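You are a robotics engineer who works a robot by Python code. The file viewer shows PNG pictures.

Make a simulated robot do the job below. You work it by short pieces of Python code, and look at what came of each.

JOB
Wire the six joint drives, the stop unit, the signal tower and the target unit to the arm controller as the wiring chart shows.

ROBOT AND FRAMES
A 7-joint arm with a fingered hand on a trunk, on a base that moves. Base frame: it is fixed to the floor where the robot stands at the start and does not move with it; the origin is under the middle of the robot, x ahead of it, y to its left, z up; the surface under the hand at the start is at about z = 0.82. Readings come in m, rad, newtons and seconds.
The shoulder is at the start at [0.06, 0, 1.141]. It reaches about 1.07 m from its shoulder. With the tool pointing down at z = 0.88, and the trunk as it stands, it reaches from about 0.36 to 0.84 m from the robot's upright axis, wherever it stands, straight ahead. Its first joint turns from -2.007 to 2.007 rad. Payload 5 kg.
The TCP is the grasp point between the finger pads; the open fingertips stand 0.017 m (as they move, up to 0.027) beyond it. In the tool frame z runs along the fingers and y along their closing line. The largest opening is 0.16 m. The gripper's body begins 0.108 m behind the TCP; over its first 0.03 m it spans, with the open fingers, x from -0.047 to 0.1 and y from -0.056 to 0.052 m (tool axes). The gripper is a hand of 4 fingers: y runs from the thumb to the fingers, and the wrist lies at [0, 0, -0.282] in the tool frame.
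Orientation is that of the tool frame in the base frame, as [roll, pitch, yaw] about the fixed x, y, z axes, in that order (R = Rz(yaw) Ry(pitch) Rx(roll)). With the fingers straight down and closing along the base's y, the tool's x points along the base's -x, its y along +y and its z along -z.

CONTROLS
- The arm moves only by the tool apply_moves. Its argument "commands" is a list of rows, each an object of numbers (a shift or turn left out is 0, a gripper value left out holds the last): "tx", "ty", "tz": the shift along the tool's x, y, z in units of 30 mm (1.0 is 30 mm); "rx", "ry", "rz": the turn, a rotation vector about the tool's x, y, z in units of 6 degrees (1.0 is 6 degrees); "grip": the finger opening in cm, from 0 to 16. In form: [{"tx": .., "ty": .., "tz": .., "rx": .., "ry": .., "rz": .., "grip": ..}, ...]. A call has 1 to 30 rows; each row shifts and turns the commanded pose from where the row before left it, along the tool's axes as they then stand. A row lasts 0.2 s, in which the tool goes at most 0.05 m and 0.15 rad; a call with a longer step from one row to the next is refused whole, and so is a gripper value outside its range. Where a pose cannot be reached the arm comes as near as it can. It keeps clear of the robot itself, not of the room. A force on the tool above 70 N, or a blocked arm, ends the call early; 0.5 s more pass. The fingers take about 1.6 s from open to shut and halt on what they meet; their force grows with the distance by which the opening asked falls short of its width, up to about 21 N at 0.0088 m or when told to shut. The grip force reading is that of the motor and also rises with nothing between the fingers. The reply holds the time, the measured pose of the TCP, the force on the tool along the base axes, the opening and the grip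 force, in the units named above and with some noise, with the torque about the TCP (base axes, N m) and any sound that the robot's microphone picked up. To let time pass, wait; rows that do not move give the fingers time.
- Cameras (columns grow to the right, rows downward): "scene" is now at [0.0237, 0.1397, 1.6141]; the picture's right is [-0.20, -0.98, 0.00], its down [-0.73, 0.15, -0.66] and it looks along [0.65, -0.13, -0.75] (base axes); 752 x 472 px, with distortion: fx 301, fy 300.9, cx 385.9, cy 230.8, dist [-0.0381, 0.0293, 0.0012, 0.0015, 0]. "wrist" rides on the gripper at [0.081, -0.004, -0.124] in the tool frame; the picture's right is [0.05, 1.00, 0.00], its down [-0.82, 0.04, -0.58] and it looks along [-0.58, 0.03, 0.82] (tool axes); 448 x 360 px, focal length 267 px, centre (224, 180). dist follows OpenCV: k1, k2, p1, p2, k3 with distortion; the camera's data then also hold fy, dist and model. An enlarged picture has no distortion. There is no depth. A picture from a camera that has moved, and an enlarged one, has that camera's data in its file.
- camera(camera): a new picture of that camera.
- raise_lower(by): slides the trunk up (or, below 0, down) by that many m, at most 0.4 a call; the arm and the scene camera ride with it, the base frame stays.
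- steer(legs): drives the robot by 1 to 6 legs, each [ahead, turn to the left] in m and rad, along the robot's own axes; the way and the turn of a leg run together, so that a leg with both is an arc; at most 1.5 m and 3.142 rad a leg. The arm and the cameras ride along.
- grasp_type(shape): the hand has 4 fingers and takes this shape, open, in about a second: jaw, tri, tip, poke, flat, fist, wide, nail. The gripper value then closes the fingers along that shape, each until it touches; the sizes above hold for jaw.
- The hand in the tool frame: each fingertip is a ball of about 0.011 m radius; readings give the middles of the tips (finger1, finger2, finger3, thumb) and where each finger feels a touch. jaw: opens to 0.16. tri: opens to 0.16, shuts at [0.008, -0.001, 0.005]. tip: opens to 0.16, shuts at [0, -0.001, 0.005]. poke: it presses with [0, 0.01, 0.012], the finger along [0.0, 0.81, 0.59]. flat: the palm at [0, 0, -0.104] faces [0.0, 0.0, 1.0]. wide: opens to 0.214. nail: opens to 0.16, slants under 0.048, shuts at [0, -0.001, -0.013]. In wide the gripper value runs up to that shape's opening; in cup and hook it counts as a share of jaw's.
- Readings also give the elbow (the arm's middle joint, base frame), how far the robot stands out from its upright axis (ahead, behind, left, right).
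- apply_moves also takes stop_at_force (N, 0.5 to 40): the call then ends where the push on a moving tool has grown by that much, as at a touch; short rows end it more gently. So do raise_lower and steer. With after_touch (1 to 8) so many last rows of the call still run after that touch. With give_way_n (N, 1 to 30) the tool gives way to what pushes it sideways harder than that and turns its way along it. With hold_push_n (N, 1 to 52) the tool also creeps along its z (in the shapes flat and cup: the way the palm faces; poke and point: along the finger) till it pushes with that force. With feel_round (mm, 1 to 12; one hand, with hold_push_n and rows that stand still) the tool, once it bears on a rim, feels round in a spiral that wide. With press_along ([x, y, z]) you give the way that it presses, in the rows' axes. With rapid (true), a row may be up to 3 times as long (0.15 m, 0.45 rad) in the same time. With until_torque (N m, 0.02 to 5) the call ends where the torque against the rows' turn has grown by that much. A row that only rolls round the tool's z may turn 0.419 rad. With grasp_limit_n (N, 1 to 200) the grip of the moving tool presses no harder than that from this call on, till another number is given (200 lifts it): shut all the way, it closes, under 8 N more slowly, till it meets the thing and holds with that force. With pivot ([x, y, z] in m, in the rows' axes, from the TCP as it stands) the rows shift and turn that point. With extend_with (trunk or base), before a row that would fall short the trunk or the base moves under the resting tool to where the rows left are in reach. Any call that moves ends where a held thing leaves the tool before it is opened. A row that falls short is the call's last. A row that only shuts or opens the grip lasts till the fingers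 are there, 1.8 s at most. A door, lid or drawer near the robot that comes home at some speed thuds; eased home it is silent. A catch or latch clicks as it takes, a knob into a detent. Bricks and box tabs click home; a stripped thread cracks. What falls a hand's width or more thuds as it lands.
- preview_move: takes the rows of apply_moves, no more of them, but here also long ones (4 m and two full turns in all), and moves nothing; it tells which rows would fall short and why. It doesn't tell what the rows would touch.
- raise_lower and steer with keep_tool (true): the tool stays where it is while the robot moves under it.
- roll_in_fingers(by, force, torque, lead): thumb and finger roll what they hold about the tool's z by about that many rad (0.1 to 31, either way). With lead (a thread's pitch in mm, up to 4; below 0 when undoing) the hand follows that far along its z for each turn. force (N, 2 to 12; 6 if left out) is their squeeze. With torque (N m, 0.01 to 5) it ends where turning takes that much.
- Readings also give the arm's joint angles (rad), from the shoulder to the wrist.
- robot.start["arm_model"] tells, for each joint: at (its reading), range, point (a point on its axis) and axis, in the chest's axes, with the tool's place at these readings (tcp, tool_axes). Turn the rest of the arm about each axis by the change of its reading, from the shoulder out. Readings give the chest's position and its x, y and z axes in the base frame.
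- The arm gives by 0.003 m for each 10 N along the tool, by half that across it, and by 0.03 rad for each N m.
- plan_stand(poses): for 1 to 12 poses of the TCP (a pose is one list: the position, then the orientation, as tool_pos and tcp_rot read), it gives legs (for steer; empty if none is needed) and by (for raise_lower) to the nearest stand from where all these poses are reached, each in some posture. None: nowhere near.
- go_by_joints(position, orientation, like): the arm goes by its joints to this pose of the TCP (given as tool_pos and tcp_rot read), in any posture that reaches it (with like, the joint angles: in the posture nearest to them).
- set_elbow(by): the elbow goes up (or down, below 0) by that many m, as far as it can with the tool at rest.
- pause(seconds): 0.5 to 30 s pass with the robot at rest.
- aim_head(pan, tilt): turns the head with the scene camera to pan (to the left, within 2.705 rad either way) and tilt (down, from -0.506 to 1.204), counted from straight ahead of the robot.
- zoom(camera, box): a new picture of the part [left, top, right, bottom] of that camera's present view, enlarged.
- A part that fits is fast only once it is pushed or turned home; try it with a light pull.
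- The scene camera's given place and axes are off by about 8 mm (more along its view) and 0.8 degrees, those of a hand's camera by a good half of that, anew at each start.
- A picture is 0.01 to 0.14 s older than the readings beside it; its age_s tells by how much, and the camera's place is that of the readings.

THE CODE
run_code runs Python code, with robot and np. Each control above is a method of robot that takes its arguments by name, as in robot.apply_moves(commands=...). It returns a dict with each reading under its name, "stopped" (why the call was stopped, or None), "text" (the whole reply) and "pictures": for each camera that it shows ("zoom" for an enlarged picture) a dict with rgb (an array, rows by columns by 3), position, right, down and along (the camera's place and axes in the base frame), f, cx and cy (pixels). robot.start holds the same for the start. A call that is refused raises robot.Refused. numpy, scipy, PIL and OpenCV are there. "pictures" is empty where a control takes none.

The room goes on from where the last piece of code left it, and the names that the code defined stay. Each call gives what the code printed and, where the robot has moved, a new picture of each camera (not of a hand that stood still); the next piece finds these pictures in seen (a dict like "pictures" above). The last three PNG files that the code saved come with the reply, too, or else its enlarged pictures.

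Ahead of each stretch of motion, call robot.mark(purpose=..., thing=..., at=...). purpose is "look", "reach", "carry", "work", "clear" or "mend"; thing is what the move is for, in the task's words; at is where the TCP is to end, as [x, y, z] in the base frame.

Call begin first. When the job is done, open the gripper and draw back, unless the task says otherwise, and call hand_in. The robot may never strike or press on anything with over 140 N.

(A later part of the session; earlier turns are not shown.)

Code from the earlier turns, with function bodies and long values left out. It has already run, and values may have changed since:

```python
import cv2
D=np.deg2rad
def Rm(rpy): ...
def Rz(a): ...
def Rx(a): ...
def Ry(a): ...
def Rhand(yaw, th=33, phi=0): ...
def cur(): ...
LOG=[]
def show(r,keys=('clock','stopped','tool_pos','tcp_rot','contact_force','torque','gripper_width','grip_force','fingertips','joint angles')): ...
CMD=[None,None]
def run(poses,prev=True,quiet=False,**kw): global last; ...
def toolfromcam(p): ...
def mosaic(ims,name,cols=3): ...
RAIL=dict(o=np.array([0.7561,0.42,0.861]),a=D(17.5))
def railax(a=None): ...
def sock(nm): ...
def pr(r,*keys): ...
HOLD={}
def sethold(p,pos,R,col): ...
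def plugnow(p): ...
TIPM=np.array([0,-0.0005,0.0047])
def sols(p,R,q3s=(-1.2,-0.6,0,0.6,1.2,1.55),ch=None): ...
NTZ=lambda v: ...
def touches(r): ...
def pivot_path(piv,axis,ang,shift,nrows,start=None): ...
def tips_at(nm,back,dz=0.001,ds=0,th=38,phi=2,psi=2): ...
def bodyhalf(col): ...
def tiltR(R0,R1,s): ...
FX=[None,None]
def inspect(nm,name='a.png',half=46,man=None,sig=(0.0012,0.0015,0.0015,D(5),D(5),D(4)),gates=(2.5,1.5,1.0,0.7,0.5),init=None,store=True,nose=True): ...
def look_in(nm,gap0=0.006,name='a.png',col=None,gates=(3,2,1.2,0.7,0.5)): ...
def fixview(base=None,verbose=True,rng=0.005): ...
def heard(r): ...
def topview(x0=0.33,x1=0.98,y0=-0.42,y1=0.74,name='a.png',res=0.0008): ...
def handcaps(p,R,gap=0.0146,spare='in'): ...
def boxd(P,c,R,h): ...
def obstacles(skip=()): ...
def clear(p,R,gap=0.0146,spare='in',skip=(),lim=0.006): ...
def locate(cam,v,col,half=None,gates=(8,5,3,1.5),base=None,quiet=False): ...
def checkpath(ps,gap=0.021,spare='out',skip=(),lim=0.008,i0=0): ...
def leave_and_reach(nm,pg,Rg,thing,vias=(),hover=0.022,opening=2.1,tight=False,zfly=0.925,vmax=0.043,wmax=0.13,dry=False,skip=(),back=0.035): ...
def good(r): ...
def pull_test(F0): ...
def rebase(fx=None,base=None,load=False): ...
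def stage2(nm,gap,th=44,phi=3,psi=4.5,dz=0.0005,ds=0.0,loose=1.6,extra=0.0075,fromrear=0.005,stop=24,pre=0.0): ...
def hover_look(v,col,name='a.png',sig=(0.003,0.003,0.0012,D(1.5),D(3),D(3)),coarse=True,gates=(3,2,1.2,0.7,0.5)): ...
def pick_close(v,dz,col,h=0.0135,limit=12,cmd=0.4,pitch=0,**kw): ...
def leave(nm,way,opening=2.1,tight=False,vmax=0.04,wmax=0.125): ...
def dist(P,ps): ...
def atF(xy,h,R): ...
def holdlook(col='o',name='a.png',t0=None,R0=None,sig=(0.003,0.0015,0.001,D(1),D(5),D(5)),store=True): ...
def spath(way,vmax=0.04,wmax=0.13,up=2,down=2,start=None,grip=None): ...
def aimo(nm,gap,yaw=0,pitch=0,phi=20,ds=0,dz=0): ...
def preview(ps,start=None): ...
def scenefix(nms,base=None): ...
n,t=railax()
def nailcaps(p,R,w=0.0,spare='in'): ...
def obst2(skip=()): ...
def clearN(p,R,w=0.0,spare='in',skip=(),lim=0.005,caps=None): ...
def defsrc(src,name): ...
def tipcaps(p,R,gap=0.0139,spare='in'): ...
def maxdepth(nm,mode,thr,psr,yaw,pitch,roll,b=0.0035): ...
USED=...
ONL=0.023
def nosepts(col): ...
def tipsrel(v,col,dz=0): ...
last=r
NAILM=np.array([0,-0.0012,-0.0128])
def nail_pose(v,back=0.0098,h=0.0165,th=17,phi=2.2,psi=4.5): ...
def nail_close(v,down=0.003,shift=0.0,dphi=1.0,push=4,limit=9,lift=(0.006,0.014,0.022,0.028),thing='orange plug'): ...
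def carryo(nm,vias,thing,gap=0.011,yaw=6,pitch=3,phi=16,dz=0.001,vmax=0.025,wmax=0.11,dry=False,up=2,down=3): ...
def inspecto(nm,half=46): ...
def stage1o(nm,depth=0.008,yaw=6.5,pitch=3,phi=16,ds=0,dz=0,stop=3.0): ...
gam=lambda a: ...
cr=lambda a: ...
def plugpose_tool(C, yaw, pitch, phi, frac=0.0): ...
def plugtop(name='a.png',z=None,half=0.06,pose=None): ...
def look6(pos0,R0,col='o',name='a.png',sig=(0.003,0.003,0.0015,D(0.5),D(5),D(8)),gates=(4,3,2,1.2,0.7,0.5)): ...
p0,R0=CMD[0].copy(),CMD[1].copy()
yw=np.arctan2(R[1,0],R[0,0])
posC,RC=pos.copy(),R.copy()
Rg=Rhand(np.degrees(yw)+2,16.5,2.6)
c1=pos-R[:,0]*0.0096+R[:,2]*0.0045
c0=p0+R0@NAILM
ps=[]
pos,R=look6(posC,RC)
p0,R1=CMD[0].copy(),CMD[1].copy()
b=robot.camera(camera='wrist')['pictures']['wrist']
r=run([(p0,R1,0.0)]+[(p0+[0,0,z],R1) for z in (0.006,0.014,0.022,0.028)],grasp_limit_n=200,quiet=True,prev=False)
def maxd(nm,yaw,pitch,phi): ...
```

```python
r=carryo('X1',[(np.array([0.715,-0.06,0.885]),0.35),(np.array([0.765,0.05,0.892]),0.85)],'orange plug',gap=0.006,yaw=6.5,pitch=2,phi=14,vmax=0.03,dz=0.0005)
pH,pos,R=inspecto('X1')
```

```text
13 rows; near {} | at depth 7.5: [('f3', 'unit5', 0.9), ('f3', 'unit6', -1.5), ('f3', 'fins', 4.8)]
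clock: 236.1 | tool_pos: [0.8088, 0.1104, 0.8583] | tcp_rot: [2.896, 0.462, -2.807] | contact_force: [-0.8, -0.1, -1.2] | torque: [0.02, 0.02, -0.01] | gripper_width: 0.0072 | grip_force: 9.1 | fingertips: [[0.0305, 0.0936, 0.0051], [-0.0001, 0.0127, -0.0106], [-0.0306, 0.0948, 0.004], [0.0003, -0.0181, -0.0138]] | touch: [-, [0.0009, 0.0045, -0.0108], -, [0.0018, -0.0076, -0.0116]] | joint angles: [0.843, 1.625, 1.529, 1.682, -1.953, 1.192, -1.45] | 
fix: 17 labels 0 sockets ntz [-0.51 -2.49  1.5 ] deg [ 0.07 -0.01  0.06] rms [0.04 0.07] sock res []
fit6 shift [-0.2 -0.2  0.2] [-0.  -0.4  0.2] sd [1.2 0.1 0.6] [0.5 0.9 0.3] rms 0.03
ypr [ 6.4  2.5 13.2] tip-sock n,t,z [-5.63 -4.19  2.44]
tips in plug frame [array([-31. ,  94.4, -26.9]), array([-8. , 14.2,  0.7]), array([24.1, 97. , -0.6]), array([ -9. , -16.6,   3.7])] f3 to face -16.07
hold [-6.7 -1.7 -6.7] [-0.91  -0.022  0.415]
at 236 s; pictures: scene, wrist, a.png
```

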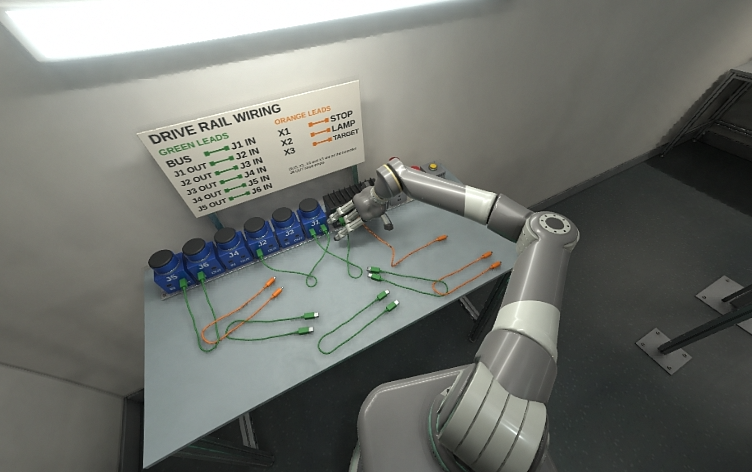

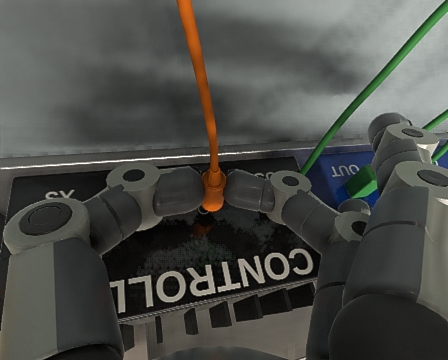

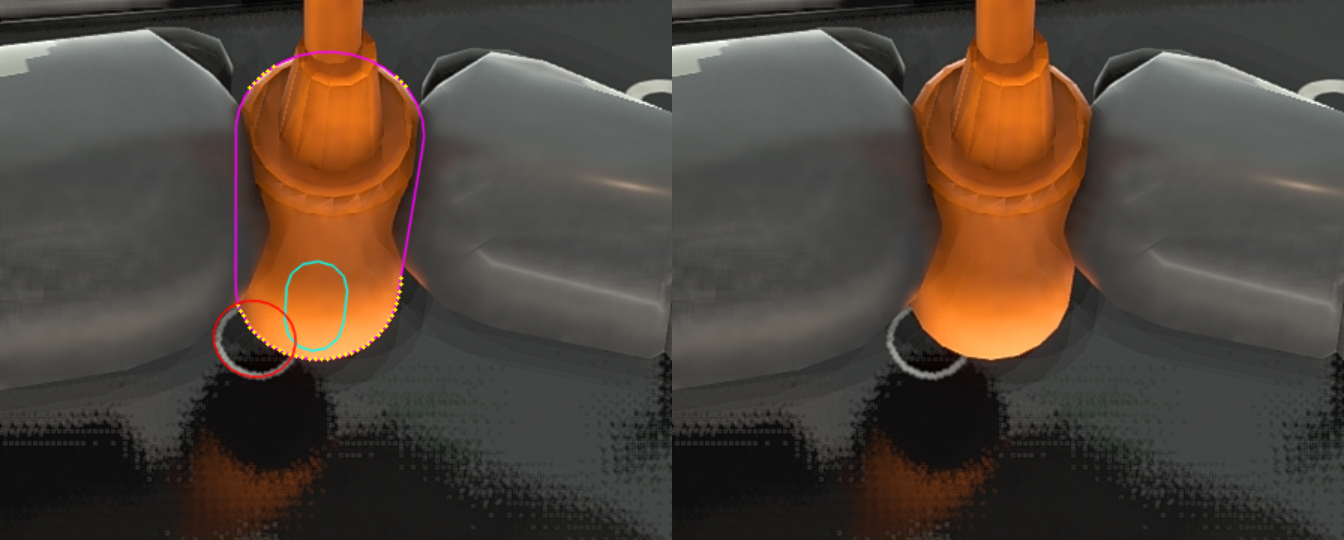

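```python
rebase(*FX); p0,R0=CMD[0].copy(),CMD[1].copy(); p1,R1=aimo('X1',0.0015,6.5,2,14)
robot.mark(purpose='work',thing='orange plug into X1',at=[float(x) for x in p1+n*0.01])
r=run([(p0+(p1-p0)*s,tiltR(R0,R1,s)) for s in (0.4,0.8,1.0)],quiet=True,prev=False); pr(r)
pH,pos,R=inspecto('X1')
```

```text
clock: 236.8 | tool_pos: [0.814, 0.1058, 0.8566] | tcp_rot: [2.897, 0.452, -2.807] | contact_force: [0.3, -0.4, 0.4] | torque: [0.01, 0.03, 0.02] | gripper_width: 0.0072 | grip_force: 9.7 | fingertips: [[0.0305, 0.0936, 0.0051], [-0.0001, 0.0127, -0.0106], [-0.0306, 0.0948, 0.004], [0.0003, -0.0181, -0.0138]] | touch: [-, [0.0012, 0.0046, -0.011], -, [0.0009, -0.0081, -0.0121]] | joint angles: [0.834, 1.62, 1.525, 1.66, -1.939, 1.199, -1.468] | 
fix: 17 labels 0 sockets ntz [-0.66 -2.47  1.57] deg [ 0.12 -0.04  0.  ] rms [0.03 0.07] sock res []
fit6 shift [-0. -0.  0.] [ 0. -0. -0.] sd [1.1 0.1 0.6] [0.5 0.9 0.3] rms 0.03
ypr [ 6.3  1.8 13.1] tip-sock n,t,z [-3.41  0.13 -0.07]
tips in plug frame [array([-31.1,  94.4, -26.9]), array([-7.9, 14.2,  0.7]), array([24. , 97.1, -0.6]), array([ -8.9, -16.6,   3.7])] f3 to face -13.48
hold [-6.7 -1.7 -6.7] [-0.91  -0.023  0.414]
at 237 s; pictures: scene, wrist, a.png
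```

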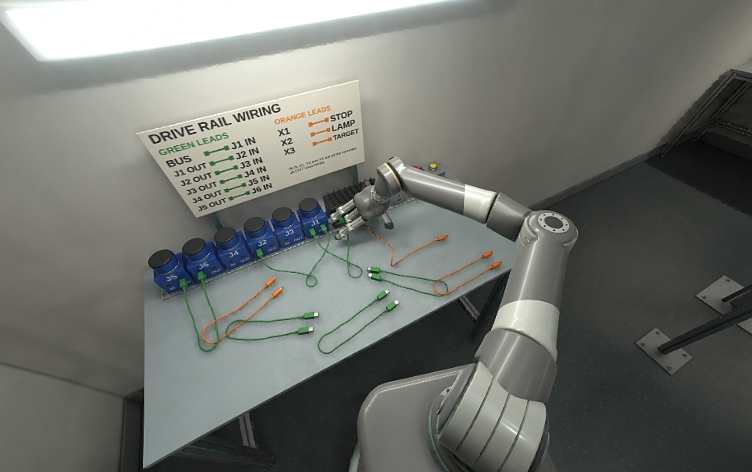

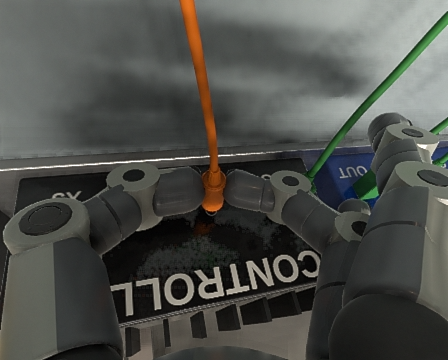

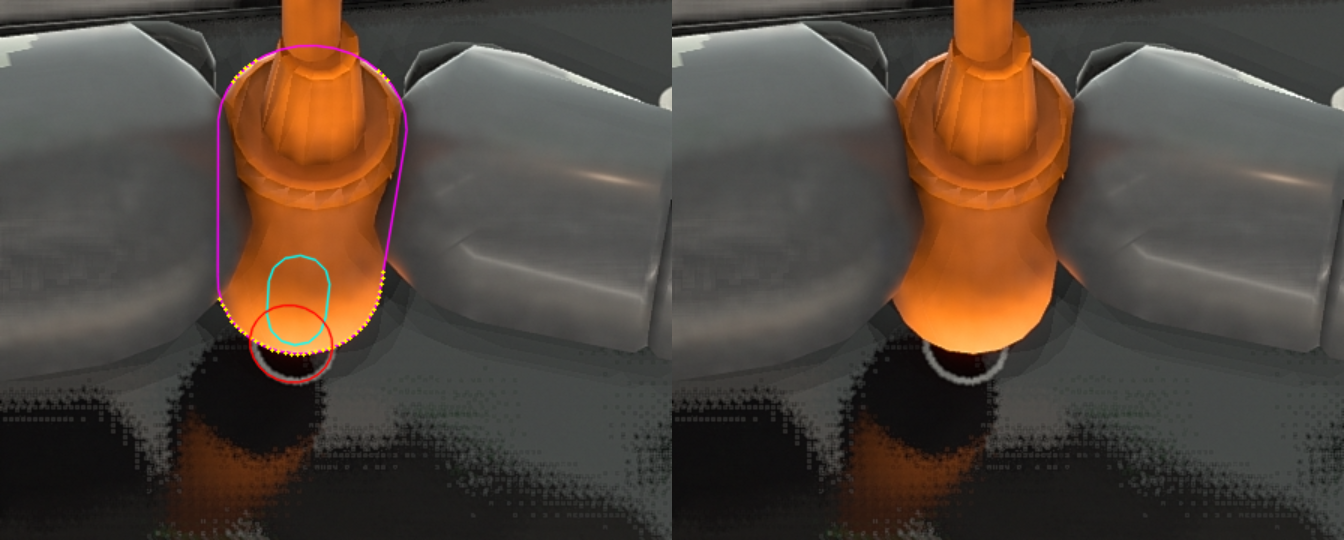

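```python
rebase(*FX); p0,R0=CMD[0].copy(),CMD[1].copy()
r=run([(p0+n*0.0012*i,R0) for i in range(1,7)]+[(p0+n*0.0072,R0)]*2,stop_at_force=3,quiet=True,prev=False)
if not r['stopped']: pr(r)
print(NTZ(np.array(r['contact_force']))/1000)
pH,pos,R=inspecto('X1')
```

```text
clock: 238.6
tool_pos: [0.8194, 0.1076, 0.8557]
tcp_rot: [2.898, 0.452, -2.804]
contact_force: [-0.1, 0.7, 0.5]
torque: [-0.03, -0.01, 0.03]
gripper_width: 0.0072
grip_force: 14.6
shape: nail
fingertips: [[0.0305, 0.0936, 0.0051], [-0.0004, 0.0131, -0.0122], [-0.0306, 0.0948, 0.004], [0.0003, -0.0181, -0.0138]]
touch: [-, [-0.0001, 0.0056, -0.0114], -, [0.0011, -0.008, -0.0115]]
joint angles: [0.822, 1.618, 1.524, 1.641, -1.932, 1.196, -1.477]
elbow: [0.4313, -0.2567, 1.1214]
joints allow a turn about the tool's z of: [2.618, -1.571]
trunk travel left (down, up): [-0.751, 0.239]
robot x, y, heading: [0.0776, -0.0023, -0.001]
stands out: [0.773, 0.302, 0.345, 0.345]
chest position: [0.0797, -0.0005, 1.1411]
chest axes: [[1.0, 0.0001, 0.0], [-0.0001, 1.0, 0.0], [0.0, 0.0, 1.0]]
head pan, tilt: [-0.201, 0.846]
stopped in row 6: the force on the tool changed by as much as was asked; the commanded pose now lies on the row's line, as far along as the tool got
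[ 0.1134 -0.698   0.5   ]
fix: 16 labels 0 sockets ntz [-0.17 -2.96  1.28] deg [0.15 0.03 0.07] rms [0.05 0.06] sock res []
fit6 shift [-0.2  0.4  0.3] [ 0.  -0.5  1.6] sd [1.2 0.1 0.7] [0.5 0.9 0.3] rms 0.05
ypr [ 7.8  2.8 13. ] tip-sock n,t,z [ 2.1  -0.09  0.23]
tips in plug frame [array([-28.5,  94.9, -26.9]), array([-7.8, 14.5,  2.1]), array([26.9, 96. , -1.1]), array([ -9.2, -16.7,   3.5])] f3 to face -7.68
hold [-6.7 -1.3 -7. ] [-0.914  0.006  0.406]
at 239 s; pictures: scene, wrist, a.png
```

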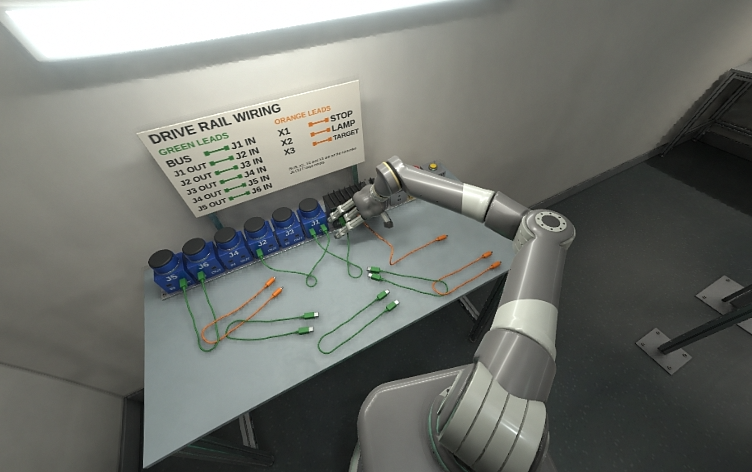

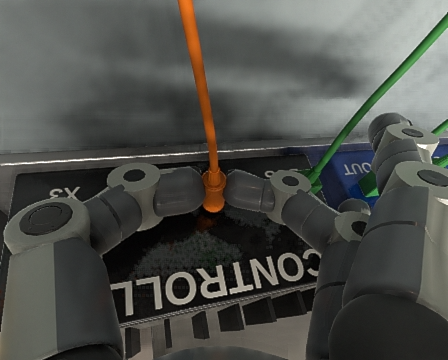

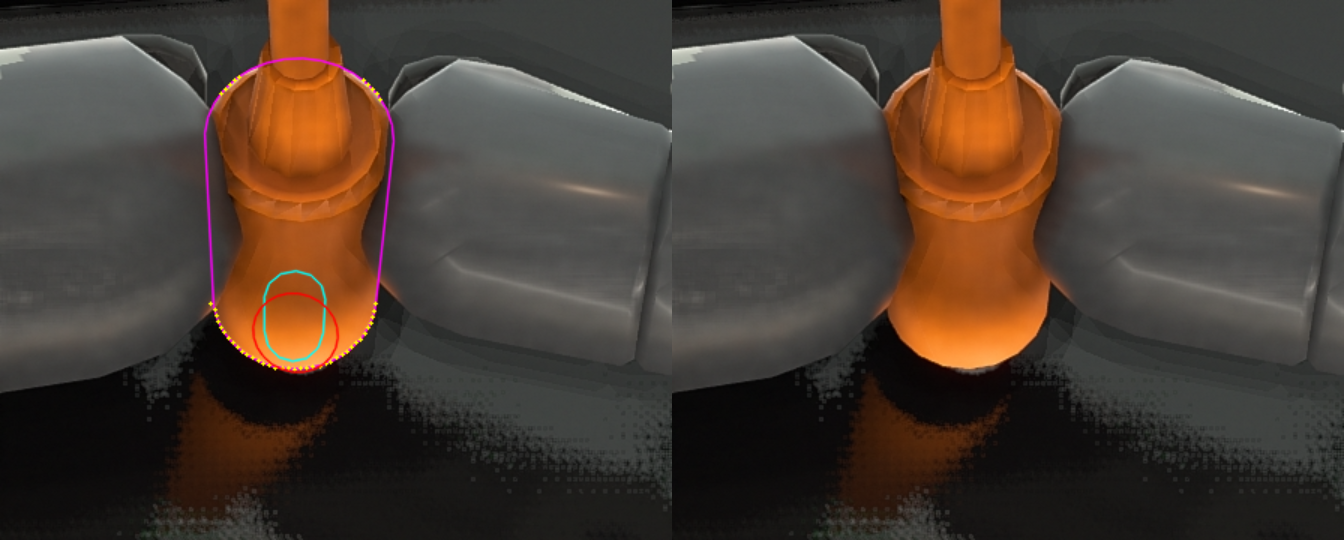

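```python
rebase(*FX); p0,R0=CMD[0].copy(),CMD[1].copy(); pos,R=plugnow(FX[0](FX[1]))
piv=np.array([0.0008,-0.0015,-0.0112]); c0=p0+R0@piv; d0=NTZ(c0-sock('X1')); print(d0)
tip=pos+R[:,0]*ONL; L=(tip-c0)@R[:,0]; off=c0-(tip-R[:,0]*L); c1=sock('X1')+n*((tip-sock('X1'))@n-L)+off+t*(-0.0005)
print('shift',NTZ(c1-c0))
ps=pivot_path(piv,np.array([0,0,1.]),D(3),c1-c0,6)
print(clearN(ps[-1][0]+n*0.004,ps[-1][1]),clearN(ps[-1][0]+n*0.007,ps[-1][1]))
r=run(ps+[ps[-1]]*2,hold_push_n=4,press_along=[float(x) for x in R0.T@n],quiet=True,prev=False)
if not r['stopped']: pr(r)
print(NTZ(np.array(r['contact_force']))/1000)
pH,pos,R=inspect('X1',half=46,sig=(0.002,0.002,0.0015,D(0.5),D(4),D(8)),gates=(4,3,2,1.2,0.7,0.5),init=Rz(RAIL['a']+D(3))@Ry(-D(1))@Rx(D(13))); print(HOLD['t']*1000,HOLD['R'][:,0])
```

```text
[-29.11   4.44  -0.54]
shift [-0.33 -4.67  1.31]
[('f3', 'unit5', 0.9), ('thumb', 'unit6', 4.3), ('f3', 'unit6', 3.8)] [('f3', 'unit5', -1.6), ('thumb', 'unit6', 1.3), ('f3', 'unit6', 1.1)]
clock: 240.3 | tool_pos: [0.8198, 0.1099, 0.8556] | tcp_rot: [2.903, 0.449, -2.755] | contact_force: [-2.1, -4.8, -0.8] | mean force: [-2.0, -4.56, -1.65] | torque: [0.06, -0.04, -0.08] | gripper_width: 0.0071 | grip_force: 21.5 | fingertips: [[0.0305, 0.0936, 0.0051], [-0.0004, 0.0131, -0.0122], [-0.0306, 0.0948, 0.004], [-0.0002, -0.0186, -0.0146]] | touch: [-, [0.0008, 0.0051, -0.0119], -, [-0.0002, -0.008, -0.0115]] | joint angles: [0.815, 1.614, 1.524, 1.621, -1.895, 1.199, -1.548] | 
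[-3.4363  3.955  -0.8   ]
fix: 19 labels 0 sockets ntz [-1.1  -2.95  2.  ] deg [0.13 0.   0.03] rms [0.04 0.06] sock res []
fit6 shift [-0.2  0.2 -0. ] [0.  0.7 2.5] sd [1.4 0.2 0.8] [0.5 1.  0.3] rms 0.04
ypr [ 5.5  0.9 13. ] tip-sock n,t,z [ 2.69 -0.26  0.28]
tips in plug frame [array([-36.7,  92.8, -27.1]), array([-9. , 14.6,  2.1]), array([18.1, 99. , -0.6]), array([ -7.4, -17. ,   4.4])] f3 to face -11.87
[-6.4609 -2.2324 -7.0355] [-0.9058 -0.0862  0.4149]
at 240 s; pictures: scene, wrist, a.png
```

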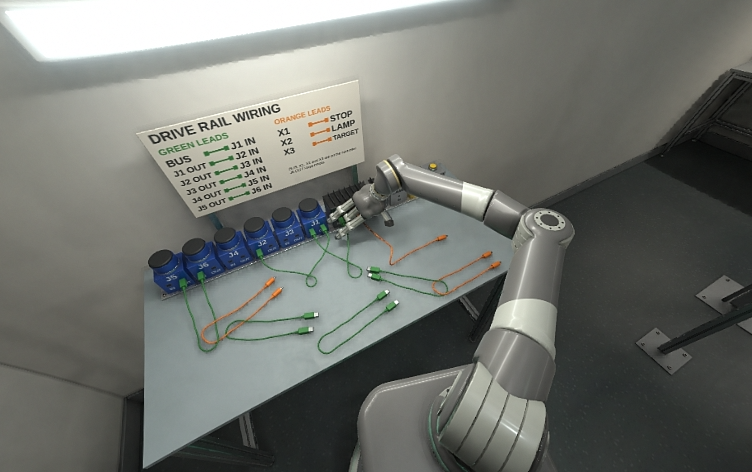

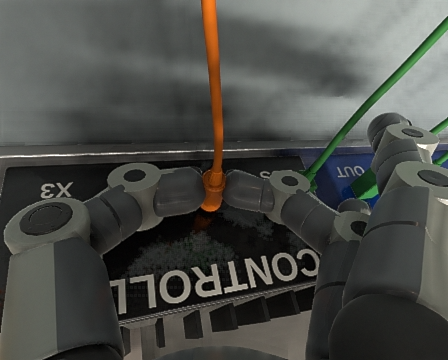

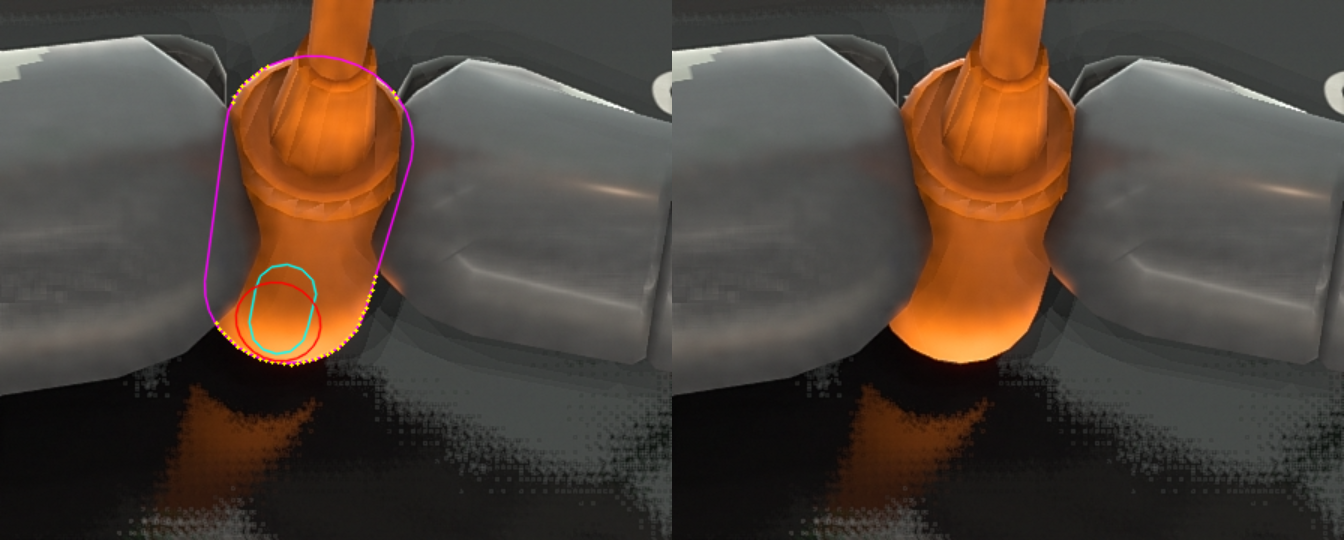

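```python
CMD[0],CMD[1]=cur(); p0,R0=CMD[0].copy(),CMD[1].copy()
r=run([(p0+n*0.0012*i-t*0.0002*i,R0) for i in range(1,6)]+[(p0+n*0.006-t*0.001,R0)]*2,stop_at_force=8.5,quiet=True,prev=False)
if not r['stopped']: pr(r)
print(NTZ(np.array(r['contact_force']))/1000,NTZ(cur()[0]-p0))
pH,pos,R=inspect('X1',half=46,sig=(0.002,0.002,0.0015,D(0.5),D(4),D(8)),gates=(4,3,2,1.2,0.7,0.5)); print(HOLD['t']*1000,HOLD['R'][:,0])
```

```text
clock: 242.2
tool_pos: [0.8214, 0.1103, 0.8573]
tcp_rot: [2.899, 0.451, -2.764]
contact_force: [-2.6, -3.6, 0.0]
mean force: [-9.33, -9.0, -1.97]
torque: [0.05, -0.02, -0.09]
gripper_width: 0.0073
grip_force: 20.7
shape: nail
fingertips: [[0.0305, 0.0936, 0.0051], [-0.0004, 0.0131, -0.0122], [-0.0306, 0.0948, 0.004], [-0.0002, -0.0186, -0.0146]]
touch: [-, [0.0011, 0.0054, -0.0108], -, [0.0, -0.0083, -0.012]]
joint angles: [0.808, 1.613, 1.522, 1.613, -1.894, 1.197, -1.543]
elbow: [0.4373, -0.2511, 1.1235]
joints allow a turn about the tool's z of: [2.967, -1.396]
trunk travel left (down, up): [-0.751, 0.239]
robot x, y, heading: [0.0777, -0.0023, -0.001]
stands out: [0.779, 0.302, 0.345, 0.345]
chest position: [0.0796, -0.0009, 1.1411]
chest axes: [[1.0, 0.0005, 0.0001], [-0.0005, 1.0, 0.0003], [-0.0001, -0.0003, 1.0]]
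head pan, tilt: [-0.201, 0.846]
stopped in row 7: the force on the tool changed by as much as was asked; the commanded pose now lies on the row's line, as far along as the tool got
[-3.5556  2.6605  0.    ] [1.65 0.1  1.7 ]
fix: 19 labels 0 sockets ntz [-0.58 -2.57  0.14] deg [0.07 0.02 0.04] rms [0.04 0.05] sock res []
fit6 shift [-0.2  0.1  0.2] [ 0.  -0.8 -0.2] sd [1.3 0.1 0.7] [0.5 1.  0.3] rms 0.03
ypr [ 4.8  1.6 13.1] tip-sock n,t,z [ 5.02 -0.32  0.29]
tips in plug frame [array([-37.2,  92.6, -26.7]), array([-8.8, 14.5,  2. ]), array([17.9, 99. , -1.1]), array([ -7.1, -17.1,   4.3])] f3 to face -8.74
[-6.3507 -2.1629 -7.307 ] [-0.9113 -0.0903  0.4017]
at 242 s; pictures: scene, wrist, a.png
```

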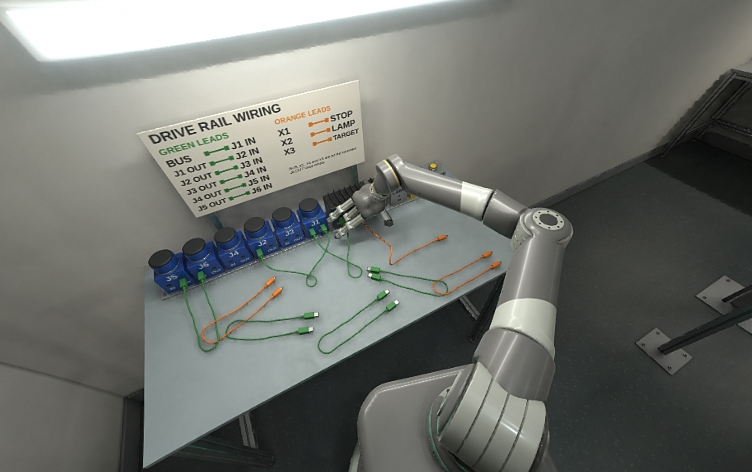

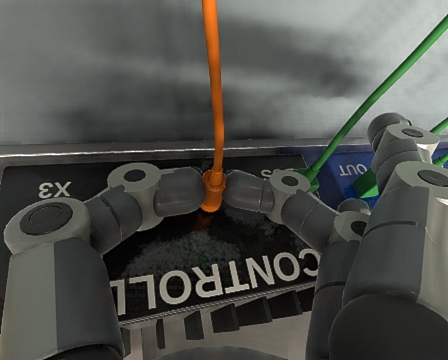

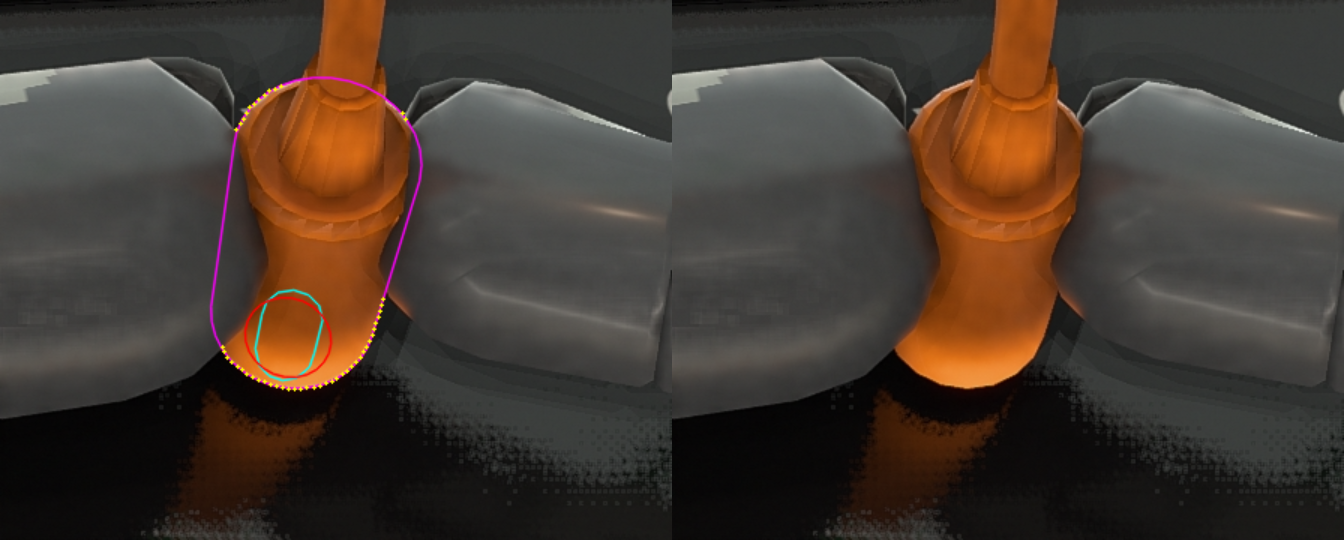

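```python
for i in (17,18,19,20,21):
    r=LOG[i]; p=np.array(r['tool_pos']); R_=Rm(r['tcp_rot']); tc=touches(r)
    print(i,r['gripper_width'],r['grip_force'],'tips',[NTZ(p+R_@np.array(x)-sock('BUS')).round(1) for x in r['fingertips'][1::2]],'touch',[NTZ(p+R_@np.array(x)-sock('BUS')).round(1) if x else None for x in tc[1::2]])
for i in (28,29,59,60):
    r=LOG[i]; p=np.array(r['tool_pos']); R_=Rm(r['tcp_rot']); tc=touches(r); nm='J1IN' if i<30 else 'J5OUT'
    print(i,r['gripper_width'],r['grip_force'],'tips',[NTZ(p+R_@np.array(x)-sock(nm)).round(1) for x in r['fingertips'][1::2]],'touch',[NTZ(p+R_@np.array(x)-sock(nm)).round(1) if x else None for x in tc[1::2]])
ims=[cv2.resize(LOG[i]['pictures']['wrist']['rgb'][110:230,150:300],None,fx=4,fy=4,interpolation=cv2.INTER_CUBIC) for i in (18,21) if LOG[i]['pictures']]
if ims: mosaic(ims,'a.png',2)
```

```text
17 0.0074 0.0 tips [array([-28.9, -14.8,  -3. ]), array([-27.9,  19. ,  -2.3])] touch [array([-28.8,  -6.9,  -3.7]), array([-28.2,   9.2,  -2. ])]
18 0.0051 21.0 tips [array([-26.2,  -9.9,  -2.1]), array([-26. ,  16.4,  -0.8])] touch [array([-27.2,  -6.2,  -2. ]), array([-26.8,   8.6,  -1.7])]
19 0.0055 21.0 tips [array([-21.6,  -8. ,  -1.5]), array([-19.6,  15.8,  -0.9])] touch [array([-20.5,  -4.8,  -1.2]), array([-19.4,   9.9,  -1. ])]
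20 0.0052 20.8 tips [array([-21.8,  -8.1,  -2. ]), array([-21.3,  16.8,   0.1])] touch [array([-21.9,  -5.2,  -0.9]), array([-20.6,  10.1,  -0.6])]
21 0.0051 21.4 tips [array([-22.1,  -8. ,  -2.1]), array([-21.7,  16.9,   0.1])] touch [array([-22.2,  -4.1,  -2. ]), array([-21. ,  10. ,  -0.7])]
28 0.0119 20.8 tips [array([-21.6, -11.6,  -1.5]), array([-20.3,  20.9,   0.4])] touch [array([-21.6,  -4.4,   0.2]), array([-21.4,  12.5,  -0.4])]
29 0.0116 21.2 tips [array([-23.4, -12.8,  -1.3]), array([-22.1,  19.8,   0.6])] touch [array([-24. ,  -4.2,   0.4]), array([-23.2,  10.2,   0.8])]
59 0.0123 21.1 tips [array([-17.8, -14.9,  -0.2]), array([-17.6,  16.1,   1. ])] touch [array([-17.1,  -8. ,  -0.8]), array([-17. ,   6.9,   0.2])]
60 0.0121 21.1 tips [array([-18.7, -13.4,  -0.5]), array([-18.4,  17.6,   0.6])] touch [array([-18.2,  -6.2,  -0.5]), array([-17.5,   8.4,  -0.2])]
at 242 s; pictures: none, as the robot has not moved
```

```python
def to_tip(nm,gap,th=44,phi=3,psi=4.5,unload=(0.0012,0.0005)):
    n,t=railax(); USED.add(nm); rebase(*FX); p0,R0=CMD[0].copy(),CMD[1].copy()
    p1=p0-n*unload[0]+t*unload[1]
    p2,R2=tips_at(nm,gap+0.0275-0.005+0.014,dz=0.034,th=th,phi=phi,psi=psi)
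    c0=p1+R0@NAILM; c1=p2+R2@NAILM
    ps=[(p1,R0),(p1,R0,1.8)]
    for s,sr in ((0.08,0.0),(0.25,0.12),(0.48,0.38),(0.72,0.66),(0.9,0.88),(1,1)):
        Rr=tiltR(R0,R2,sr); ps.append((c0+(c1-c0)*s-Rr@NAILM,Rr,1.8))
    print([clearN(q[0],q[1],0.005,'in' if i<4 else 'out',[nm],0.001) for i,q in enumerate(ps)])
    robot.mark(purpose='work',thing='orange plug in '+nm+', new grip for the last push',at=[float(x) for x in p2])
    r=run(ps,quiet=True); pr(r)
    global last
    last=robot.grasp_type(shape='tip'); LOG.append(last); return last
r=to_tip('X1',0.0043)
x,pos,R=look_in('X1',gap0=0.0043,col='o')
```

```text
[[], [], [], [], [], [], [], []]
clock: 244.9 | tool_pos: [0.8006, 0.1022, 0.9031] | tcp_rot: [3.087, 0.764, -2.758] | contact_force: [0.9, 0.1, 0.2] | torque: [0.02, -0.02, -0.01] | gripper_width: 0.0183 | grip_force: 0.0 | fingertips: [[0.03, 0.1252, -0.0146], [-0.0007, 0.0191, -0.0121], [-0.0299, 0.1243, -0.0143], [0.0003, -0.0213, -0.0138]] | joint angles: [0.981, 1.606, 1.503, 2.002, -2.405, 1.056, -1.052] | 
fix: 30 labels 0 sockets ntz [-0.37 -2.63  1.65] deg [ 0.26 -0.01 -0.  ] rms [0.07 0.11] sock res []
tips to socket [array([ -89.4, -122.1,   31.8]), array([-48.3, -88. ,  35.2]), array([ -46. , -124.6,   73.1]), array([-28.8,  85.5,  28.6])]
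X1 gap mm 4.2 (sd 0.8) yaw,pitch,roll [3.6 3.  0.3] ds,dz [0.1 0.2] rms 0.04
by the hold: gap 30.3 tip [-21.56   1.21  54.26]
at 246 s; pictures: scene, wrist, a.png
```

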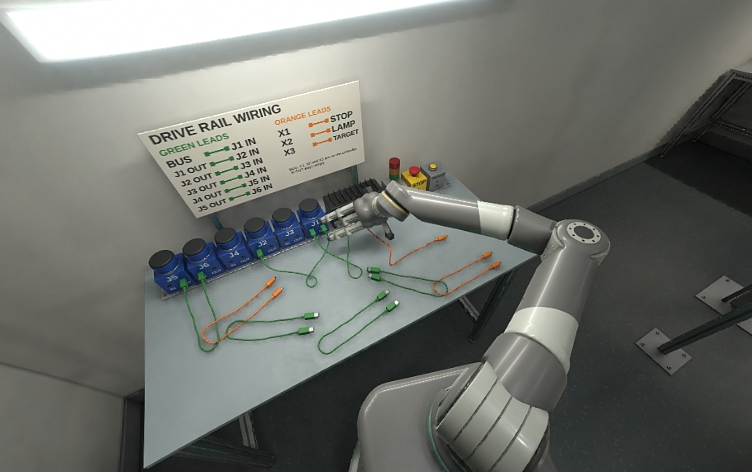

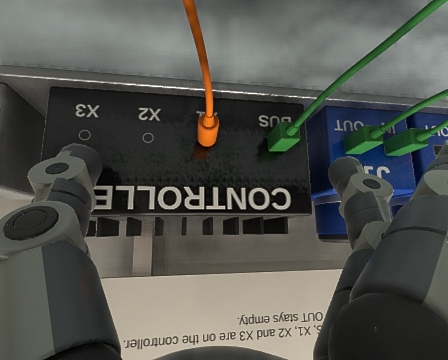

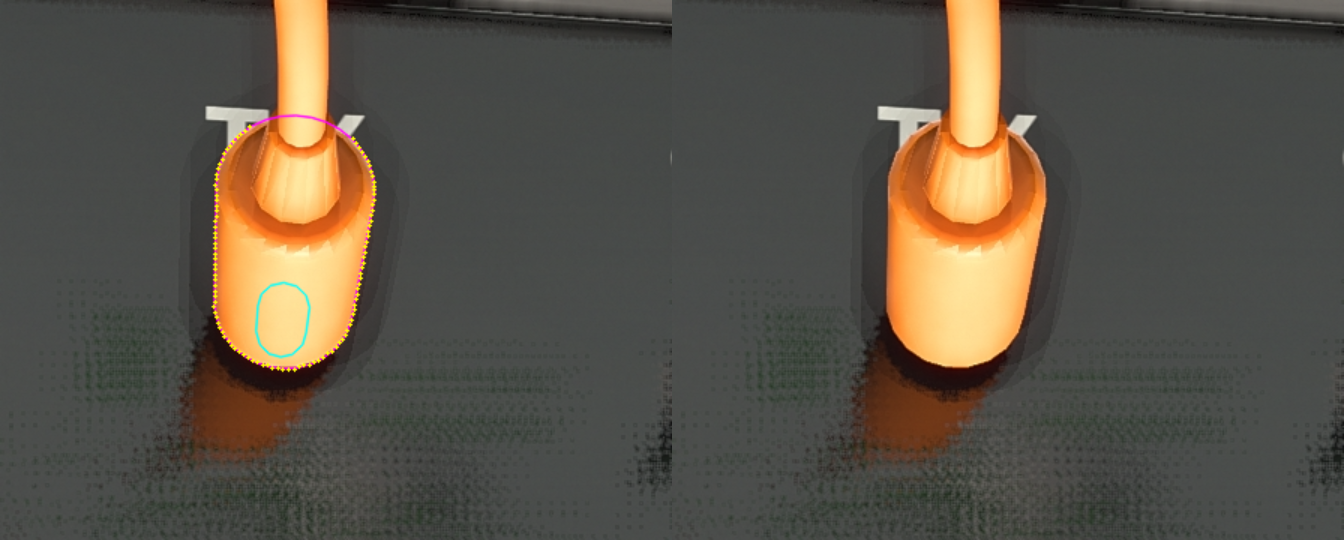

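```python
def regrip_push(nm,x,th=44,phi=3,psi=4.5,opening=1.9,fromrear=0.0045):
    n,t=railax(); gap=x[0]; rebase(*FX); p0,R0=CMD[0].copy(),CMD[1].copy(); L=gap+0.0275-fromrear
    p2,R2=tips_at(nm,L,dz=-0.6*L*np.sin(x[2])+0.0003,ds=0.5*L*np.sin(x[1]),th=th,phi=phi,psi=psi)
    print('near:',clearN(p2,R2,skip=[nm],lim=0.002,caps=tipcaps(p2,R2,0.019,'out')),clearN(p2+n*gap,R2,skip=[nm],lim=0.002,caps=tipcaps(p2+n*gap,R2,0.012,'in')))
    robot.mark(purpose='work',thing='orange plug into '+nm,at=[float(v) for v in p2+n*gap])
    ps=[(p0+(p2-p0)*np.array([min(1,(i+1)/7),min(1,(i+1)/7),s]),tiltR(R0,R2,min(1,(i+1)/5)),opening) for i,s in enumerate((0.02,0.05,0.09,0.14,0.2,0.3,0.45,0.64,0.82,0.94,1.0))]
    r=run(ps,quiet=True); 
    fx,base,k=fixview(verbose=False); FX[:]=fx,base; pT,RT=toolfromcam(fx(base))
    T=[NTZ(pT+RT@np.array(v)-sock(nm)).round(1) for v in last['fingertips']]; print('tips',T,r['gripper_width'])
    err=p2-pT; print('err',NTZ(err)); rebase(fx,base)
    r=run([(p2,R2),(p2,R2,0.0)],grasp_limit_n=200,quiet=True,prev=False); pr(r)
    tc=touches(r)
    if not(tc[1] and tc[3]) or r['grip_force']<8: print('GRIP?'); return r
    CMD[0]=p2+t*(-0.5*L*np.sin(x[1]))+[0,0,0.6*L*np.sin(x[2])]; run([(p2,R2)][:0] or [],quiet=True) if False else None
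    p3=CMD[0].copy(); CMD[0]=p2.copy(); rS=cur()[0]; Lp=gap+0.007; k=int(np.ceil(Lp/0.0025))
    r=run([(p3+n*Lp*i/k,R2) for i in range(0,k+1)]+[(p3+n*Lp,R2)],stop_at_force=22,quiet=True,prev=False)
    if not r['stopped']: pr(r)
    F=NTZ(np.array(r['contact_force']))/1000; print('went',NTZ(cur()[0]-rS),'force ntz',F,heard(r))
    if not heard(r): print('NO SNAP'); return r
    return pull_test(F[0])
r=regrip_push('X1',x)
x,pos,R=look_in('X1',gap0=0.001,col='o',gates=(2,1.2,0.7))
```

```text
near: [] []
tips [array([ -76.9, -118.8,   -2.3]), array([-29. , -15.4,   0.2]), array([ -33.9, -120.7,   38.3]), array([-25. ,  27.3,  -0.4])] 0.0233
err [ 0.32  0.17 -0.37]
clock: 249.9 | tool_pos: [0.815, 0.1054, 0.8695] | tcp_rot: [3.103, 0.765, -2.754] | contact_force: [0.4, 2.8, -0.1] | torque: [0.05, 0.05, 0.05] | gripper_width: 0.0143 | grip_force: 20.7 | fingertips: [[0.0301, 0.107, -0.0024], [-0.0005, 0.0121, 0.0048], [-0.0303, 0.1072, -0.0017], [-0.0004, -0.0177, 0.0029]] | touch: [-, [-0.0002, 0.0045, 0.0034], -, [0.0002, -0.0086, 0.0034]] | joint angles: [0.948, 1.648, 1.45, 1.95, -2.47, 1.021, -1.03] | 
clock: 251.5 | tool_pos: [0.8183, 0.1059, 0.8697] | tcp_rot: [3.102, 0.759, -2.758] | contact_force: [-14.0, -3.4, -0.2] | torque: [-0.01, 0.02, -0.04] | gripper_width: 0.0147 | grip_force: 21.0 | fingertips: [[0.03, 0.0947, 0.0049], [-0.0004, 0.0132, 0.0044], [-0.0302, 0.0955, 0.0053], [0.0006, -0.0174, 0.002]] | touch: [-, [-0.0004, 0.005, 0.004], -, [-0.0001, -0.0075, 0.0028]] | joint angles: [0.93, 1.642, 1.45, 1.927, -2.456, 1.021, -1.031] | heard: snap | 
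went [3.3  0.51 0.2 ] force ntz [-14.3768  -0.9312  -0.2   ] ['heard: snap']
pull: went [-0.4  -1.07 -1.2 ] force ntz [ 5.3929 -0.829  -1.1   ] [4.31, 2.51, -0.36] [] None
fix: 23 labels 0 sockets ntz [ 0.1 -3.7  0.5] deg [0.2  0.02 0.01] rms [0.07 0.12] sock res []
tips to socket [array([-54.1, -92.2, -18.7]), array([-23.6, -13. ,   0.5]), array([-10.8, -96.6,  23. ]), array([-22.6,  17.7,   0.6])]
X1 gap mm -1.6 (sd 1.9) yaw,pitch,roll [3.4 0.7 0.4] ds,dz [0.1 0.1] rms 0.04
by the hold: gap 12.8 tip [-4.15  2.98 20.45]
at 252 s; pictures: scene, wrist, a.png
```

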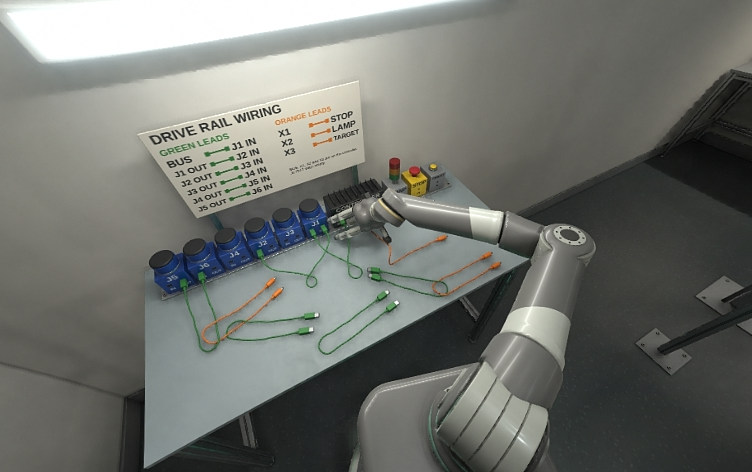

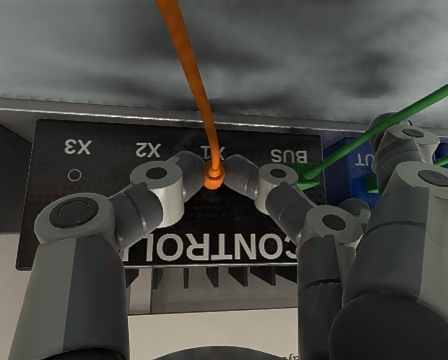

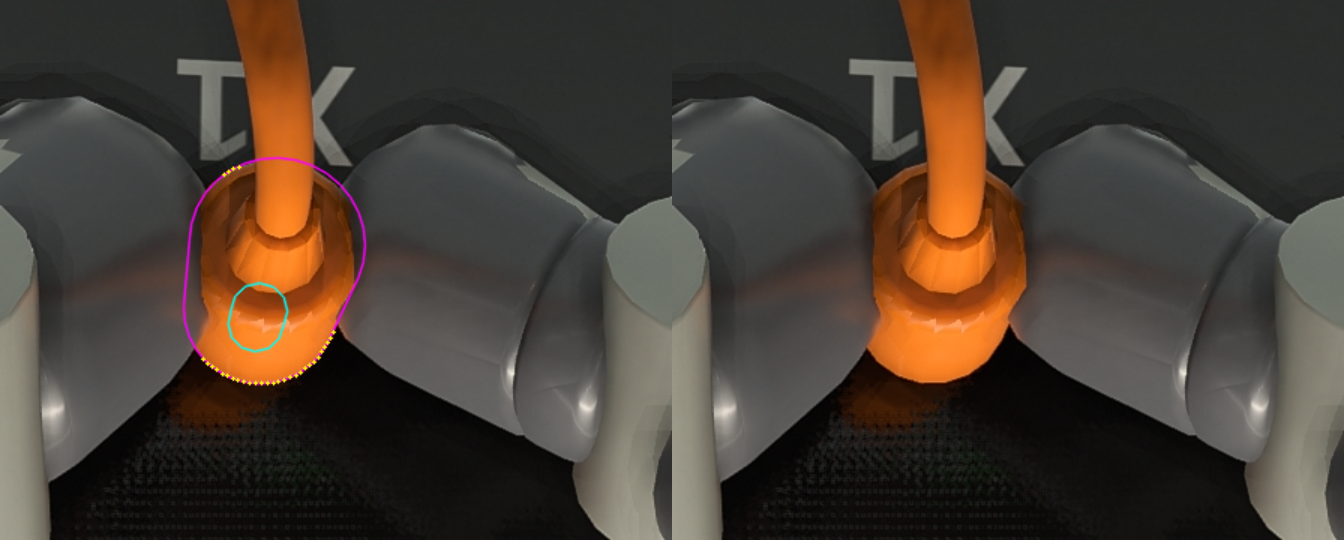

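```python
base=topview(0.45,1.0,-0.42,0.25,res=0.0006)
def maxdepth(nm,mode,thr,psr,yaw,pitch,roll,b=0.004,cz=None):
    Rp=Rz(RAIL['a']+D(yaw))@Ry(-D(pitch)); R=Rp@Rx(D(roll))@Rhand(psr,thr,0); why=''
    cm=NAILM if mode=='nail' else TIPM; hz=(0.0068 if mode=='nail' else 0.005) if cz is None else cz
    for d in np.arange(0.009,-0.008,-0.0005):
        c=sock(nm)+n*d-Rp[:,0]*(0.03675-b)+Rp@Rx(D(roll))@np.array([0,0,hz]); p=c-R@cm
        cl=clearN(p,R,lim=0.0,caps=tipcaps(p,R) if mode=='tip' else nailcaps(p,R))
        if not cl: return '%.1f%s'%(d*1000,why)
        why=cl[0][0][:2]+cl[0][1][-2:]
    return 'x'+why
for th in (17,24):
    print(th,{roll:[maxdepth('STOP','nail',th,3,yaw,0,roll) for yaw in (0,2)] for roll in (20,25,30,35,40,45)})
```

```text
17 {20: ['-6.0f3t7', '-3.0f3t7'], 25: ['-6.0f3t7', '-3.0f3t7'], 30: ['-1.5f3t7', '1.5f3t7'], 35: ['6.0f3er', '9.0'], 40: ['6.0f3er', '8.5f3er'], 45: ['6.0f3er', '8.5f3er']}
24 {20: ['-6.5f3t7', '-3.5f3t7'], 25: ['-5.5f3t7', '-2.5f3t7'], 30: ['5.5f3er', '8.0f3er'], 35: ['5.5f3er', '8.0f3er'], 40: ['5.5f3er', '8.0f3er'], 45: ['5.5f3er', '7.5f3er']}
at 252 s; pictures: a.png
```

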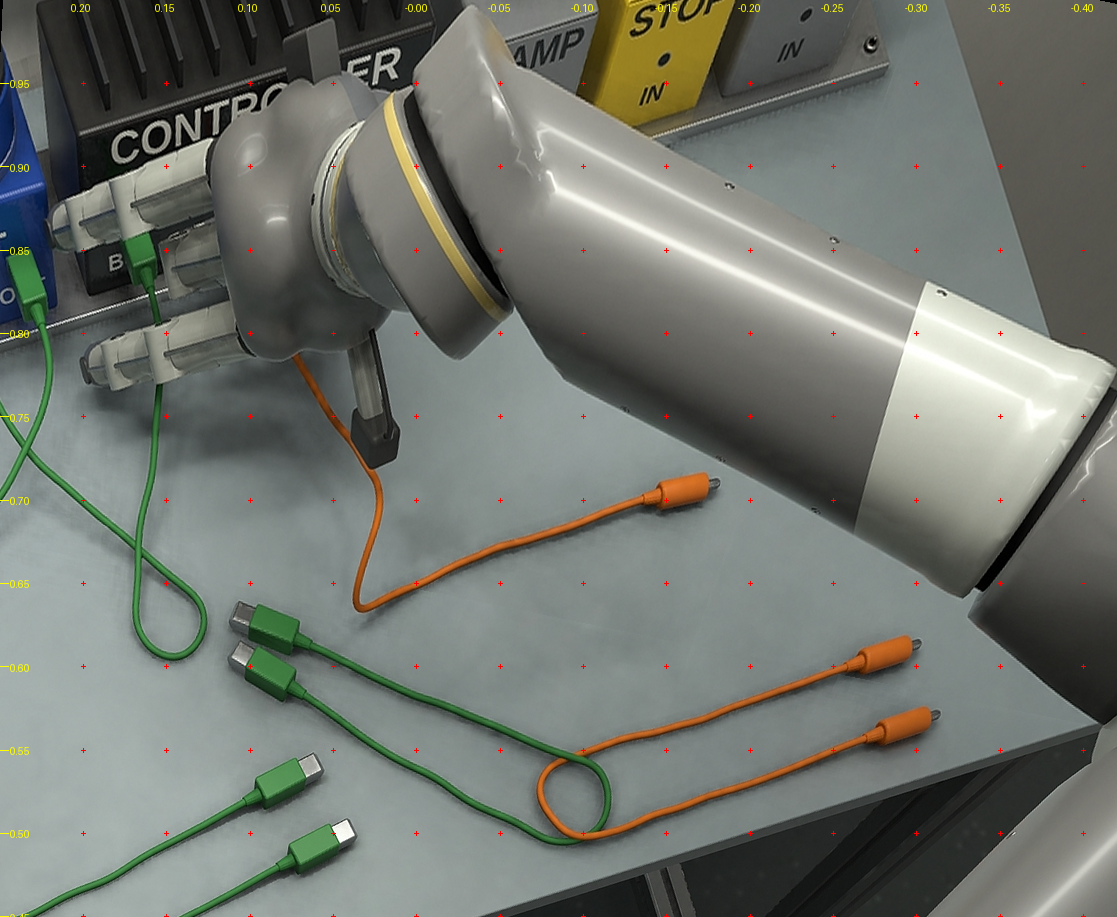

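```python
vB,im,p=locate('scene',[0.706,-0.16,D(-79)],'o',base=base)
def leave_to(nm,pg,Rg,thing,vias=(),hover=0.036,opening=2.1,tight=False,vmax=0.043,wmax=0.135,dry=False,back=0.035):
    n,t=railax(); rebase(); CMD[0]=CMD[0]-n*0.0015; p0,R0=CMD[0].copy(),CMD[1].copy(); g=1.5 if tight else opening
    head=[(p0+n*0.001,R0,g),(p0+n*0.001,R0,g),(p0-n*0.003+[0,0,0.004],R0,g),(p0-n*0.008+[0,0,0.012],R0,g)]
    ph=pg+[0,0,hover]; pb=p0-n*back; pb[2]=0.91
    way=[(pb,tiltR(R0,Rg,0.06))]+[(np.array(p),tiltR(R0,Rg,s) if np.isscalar(s) else s) for p,s in vias]+[(ph,Rg)]
    body=spath(way,vmax=vmax,wmax=wmax,start=head[-1][:2],up=1,down=3,grip=(opening,opening,0,1)); bad={}
    for i,q in enumerate(body):
        for h,o,d in clearN(q[0],q[1],lim=0.006,caps=tipcaps(q[0],q[1],0.021,'out')):
            if (h,o) not in bad or d<bad[(h,o)][0]: bad[(h,o)]=(d,i)
    tx=preview(head+body+[(pg,Rg)]); print(len(body),'rows; near',bad,tx[:200] if not tx.startswith('every') else '')
    if not tx.startswith('every row'): raise RuntimeError('reach')
    if dry: return
    if any(d<0 and i>1 for d,i in bad.values()): raise RuntimeError('clearance')
    robot.mark(purpose='clear',thing='plug in '+nm,at=[float(x) for x in head[-1][0]]); run(head,quiet=True,prev=False)
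    robot.mark(purpose='reach',thing=thing,at=[float(x) for x in pg])
    r=run(body,quiet=True,prev=False); show(r,('clock','stopped','tool_pos','contact_force','gripper_width','joint angles')); return r
pg,Rg=nail_pose(vB,h=0.0168,th=18,phi=2.0,psi=4.5)
Rs_=Rz(RAIL['a'])@Rx(D(36))@Rhand(3,17,0); ps_=sock('STOP')-n*0.027-Rs_@NAILM
print([(s[0],s[1].round(2),s[3]) for s in sols(ps_,Rs_,(0.6,1.2,1.55))])
r=leave_to('X1',pg,Rg,'other plug of the lead in X1',vias=[((0.745,-0.02,0.915),0.5)])
def shape(s):
    global last
    last=robot.grasp_type(shape=s); LOG.append(last); return last
shape('nail')
vH,dzH=hover_look(vB,'o')
```

```text
scene at [ 0.7031 -0.1578] yaw -77.7 rms 0.08
[]
15 rows; near {} 
clock 258.4 | stopped None | tool_pos [0.7027, -0.1515, 0.8613] | contact_force [-0.8, 0.3, -0.4] | gripper_width 0.021 | joint angles [1.059, 1.513, 1.492, 1.838, -2.461, 1.957, -0.157]
plug [ 0.7002 -0.1612] shift mm [-2.9 -3.4] dz mm -0.8 roll,pitch [ 0.  -0.2] yaw -77.7 (was -77.7) rms 0.05 sd [0.2 0.6 0.6]
at 259 s; pictures: scene, wrist, a.png
```

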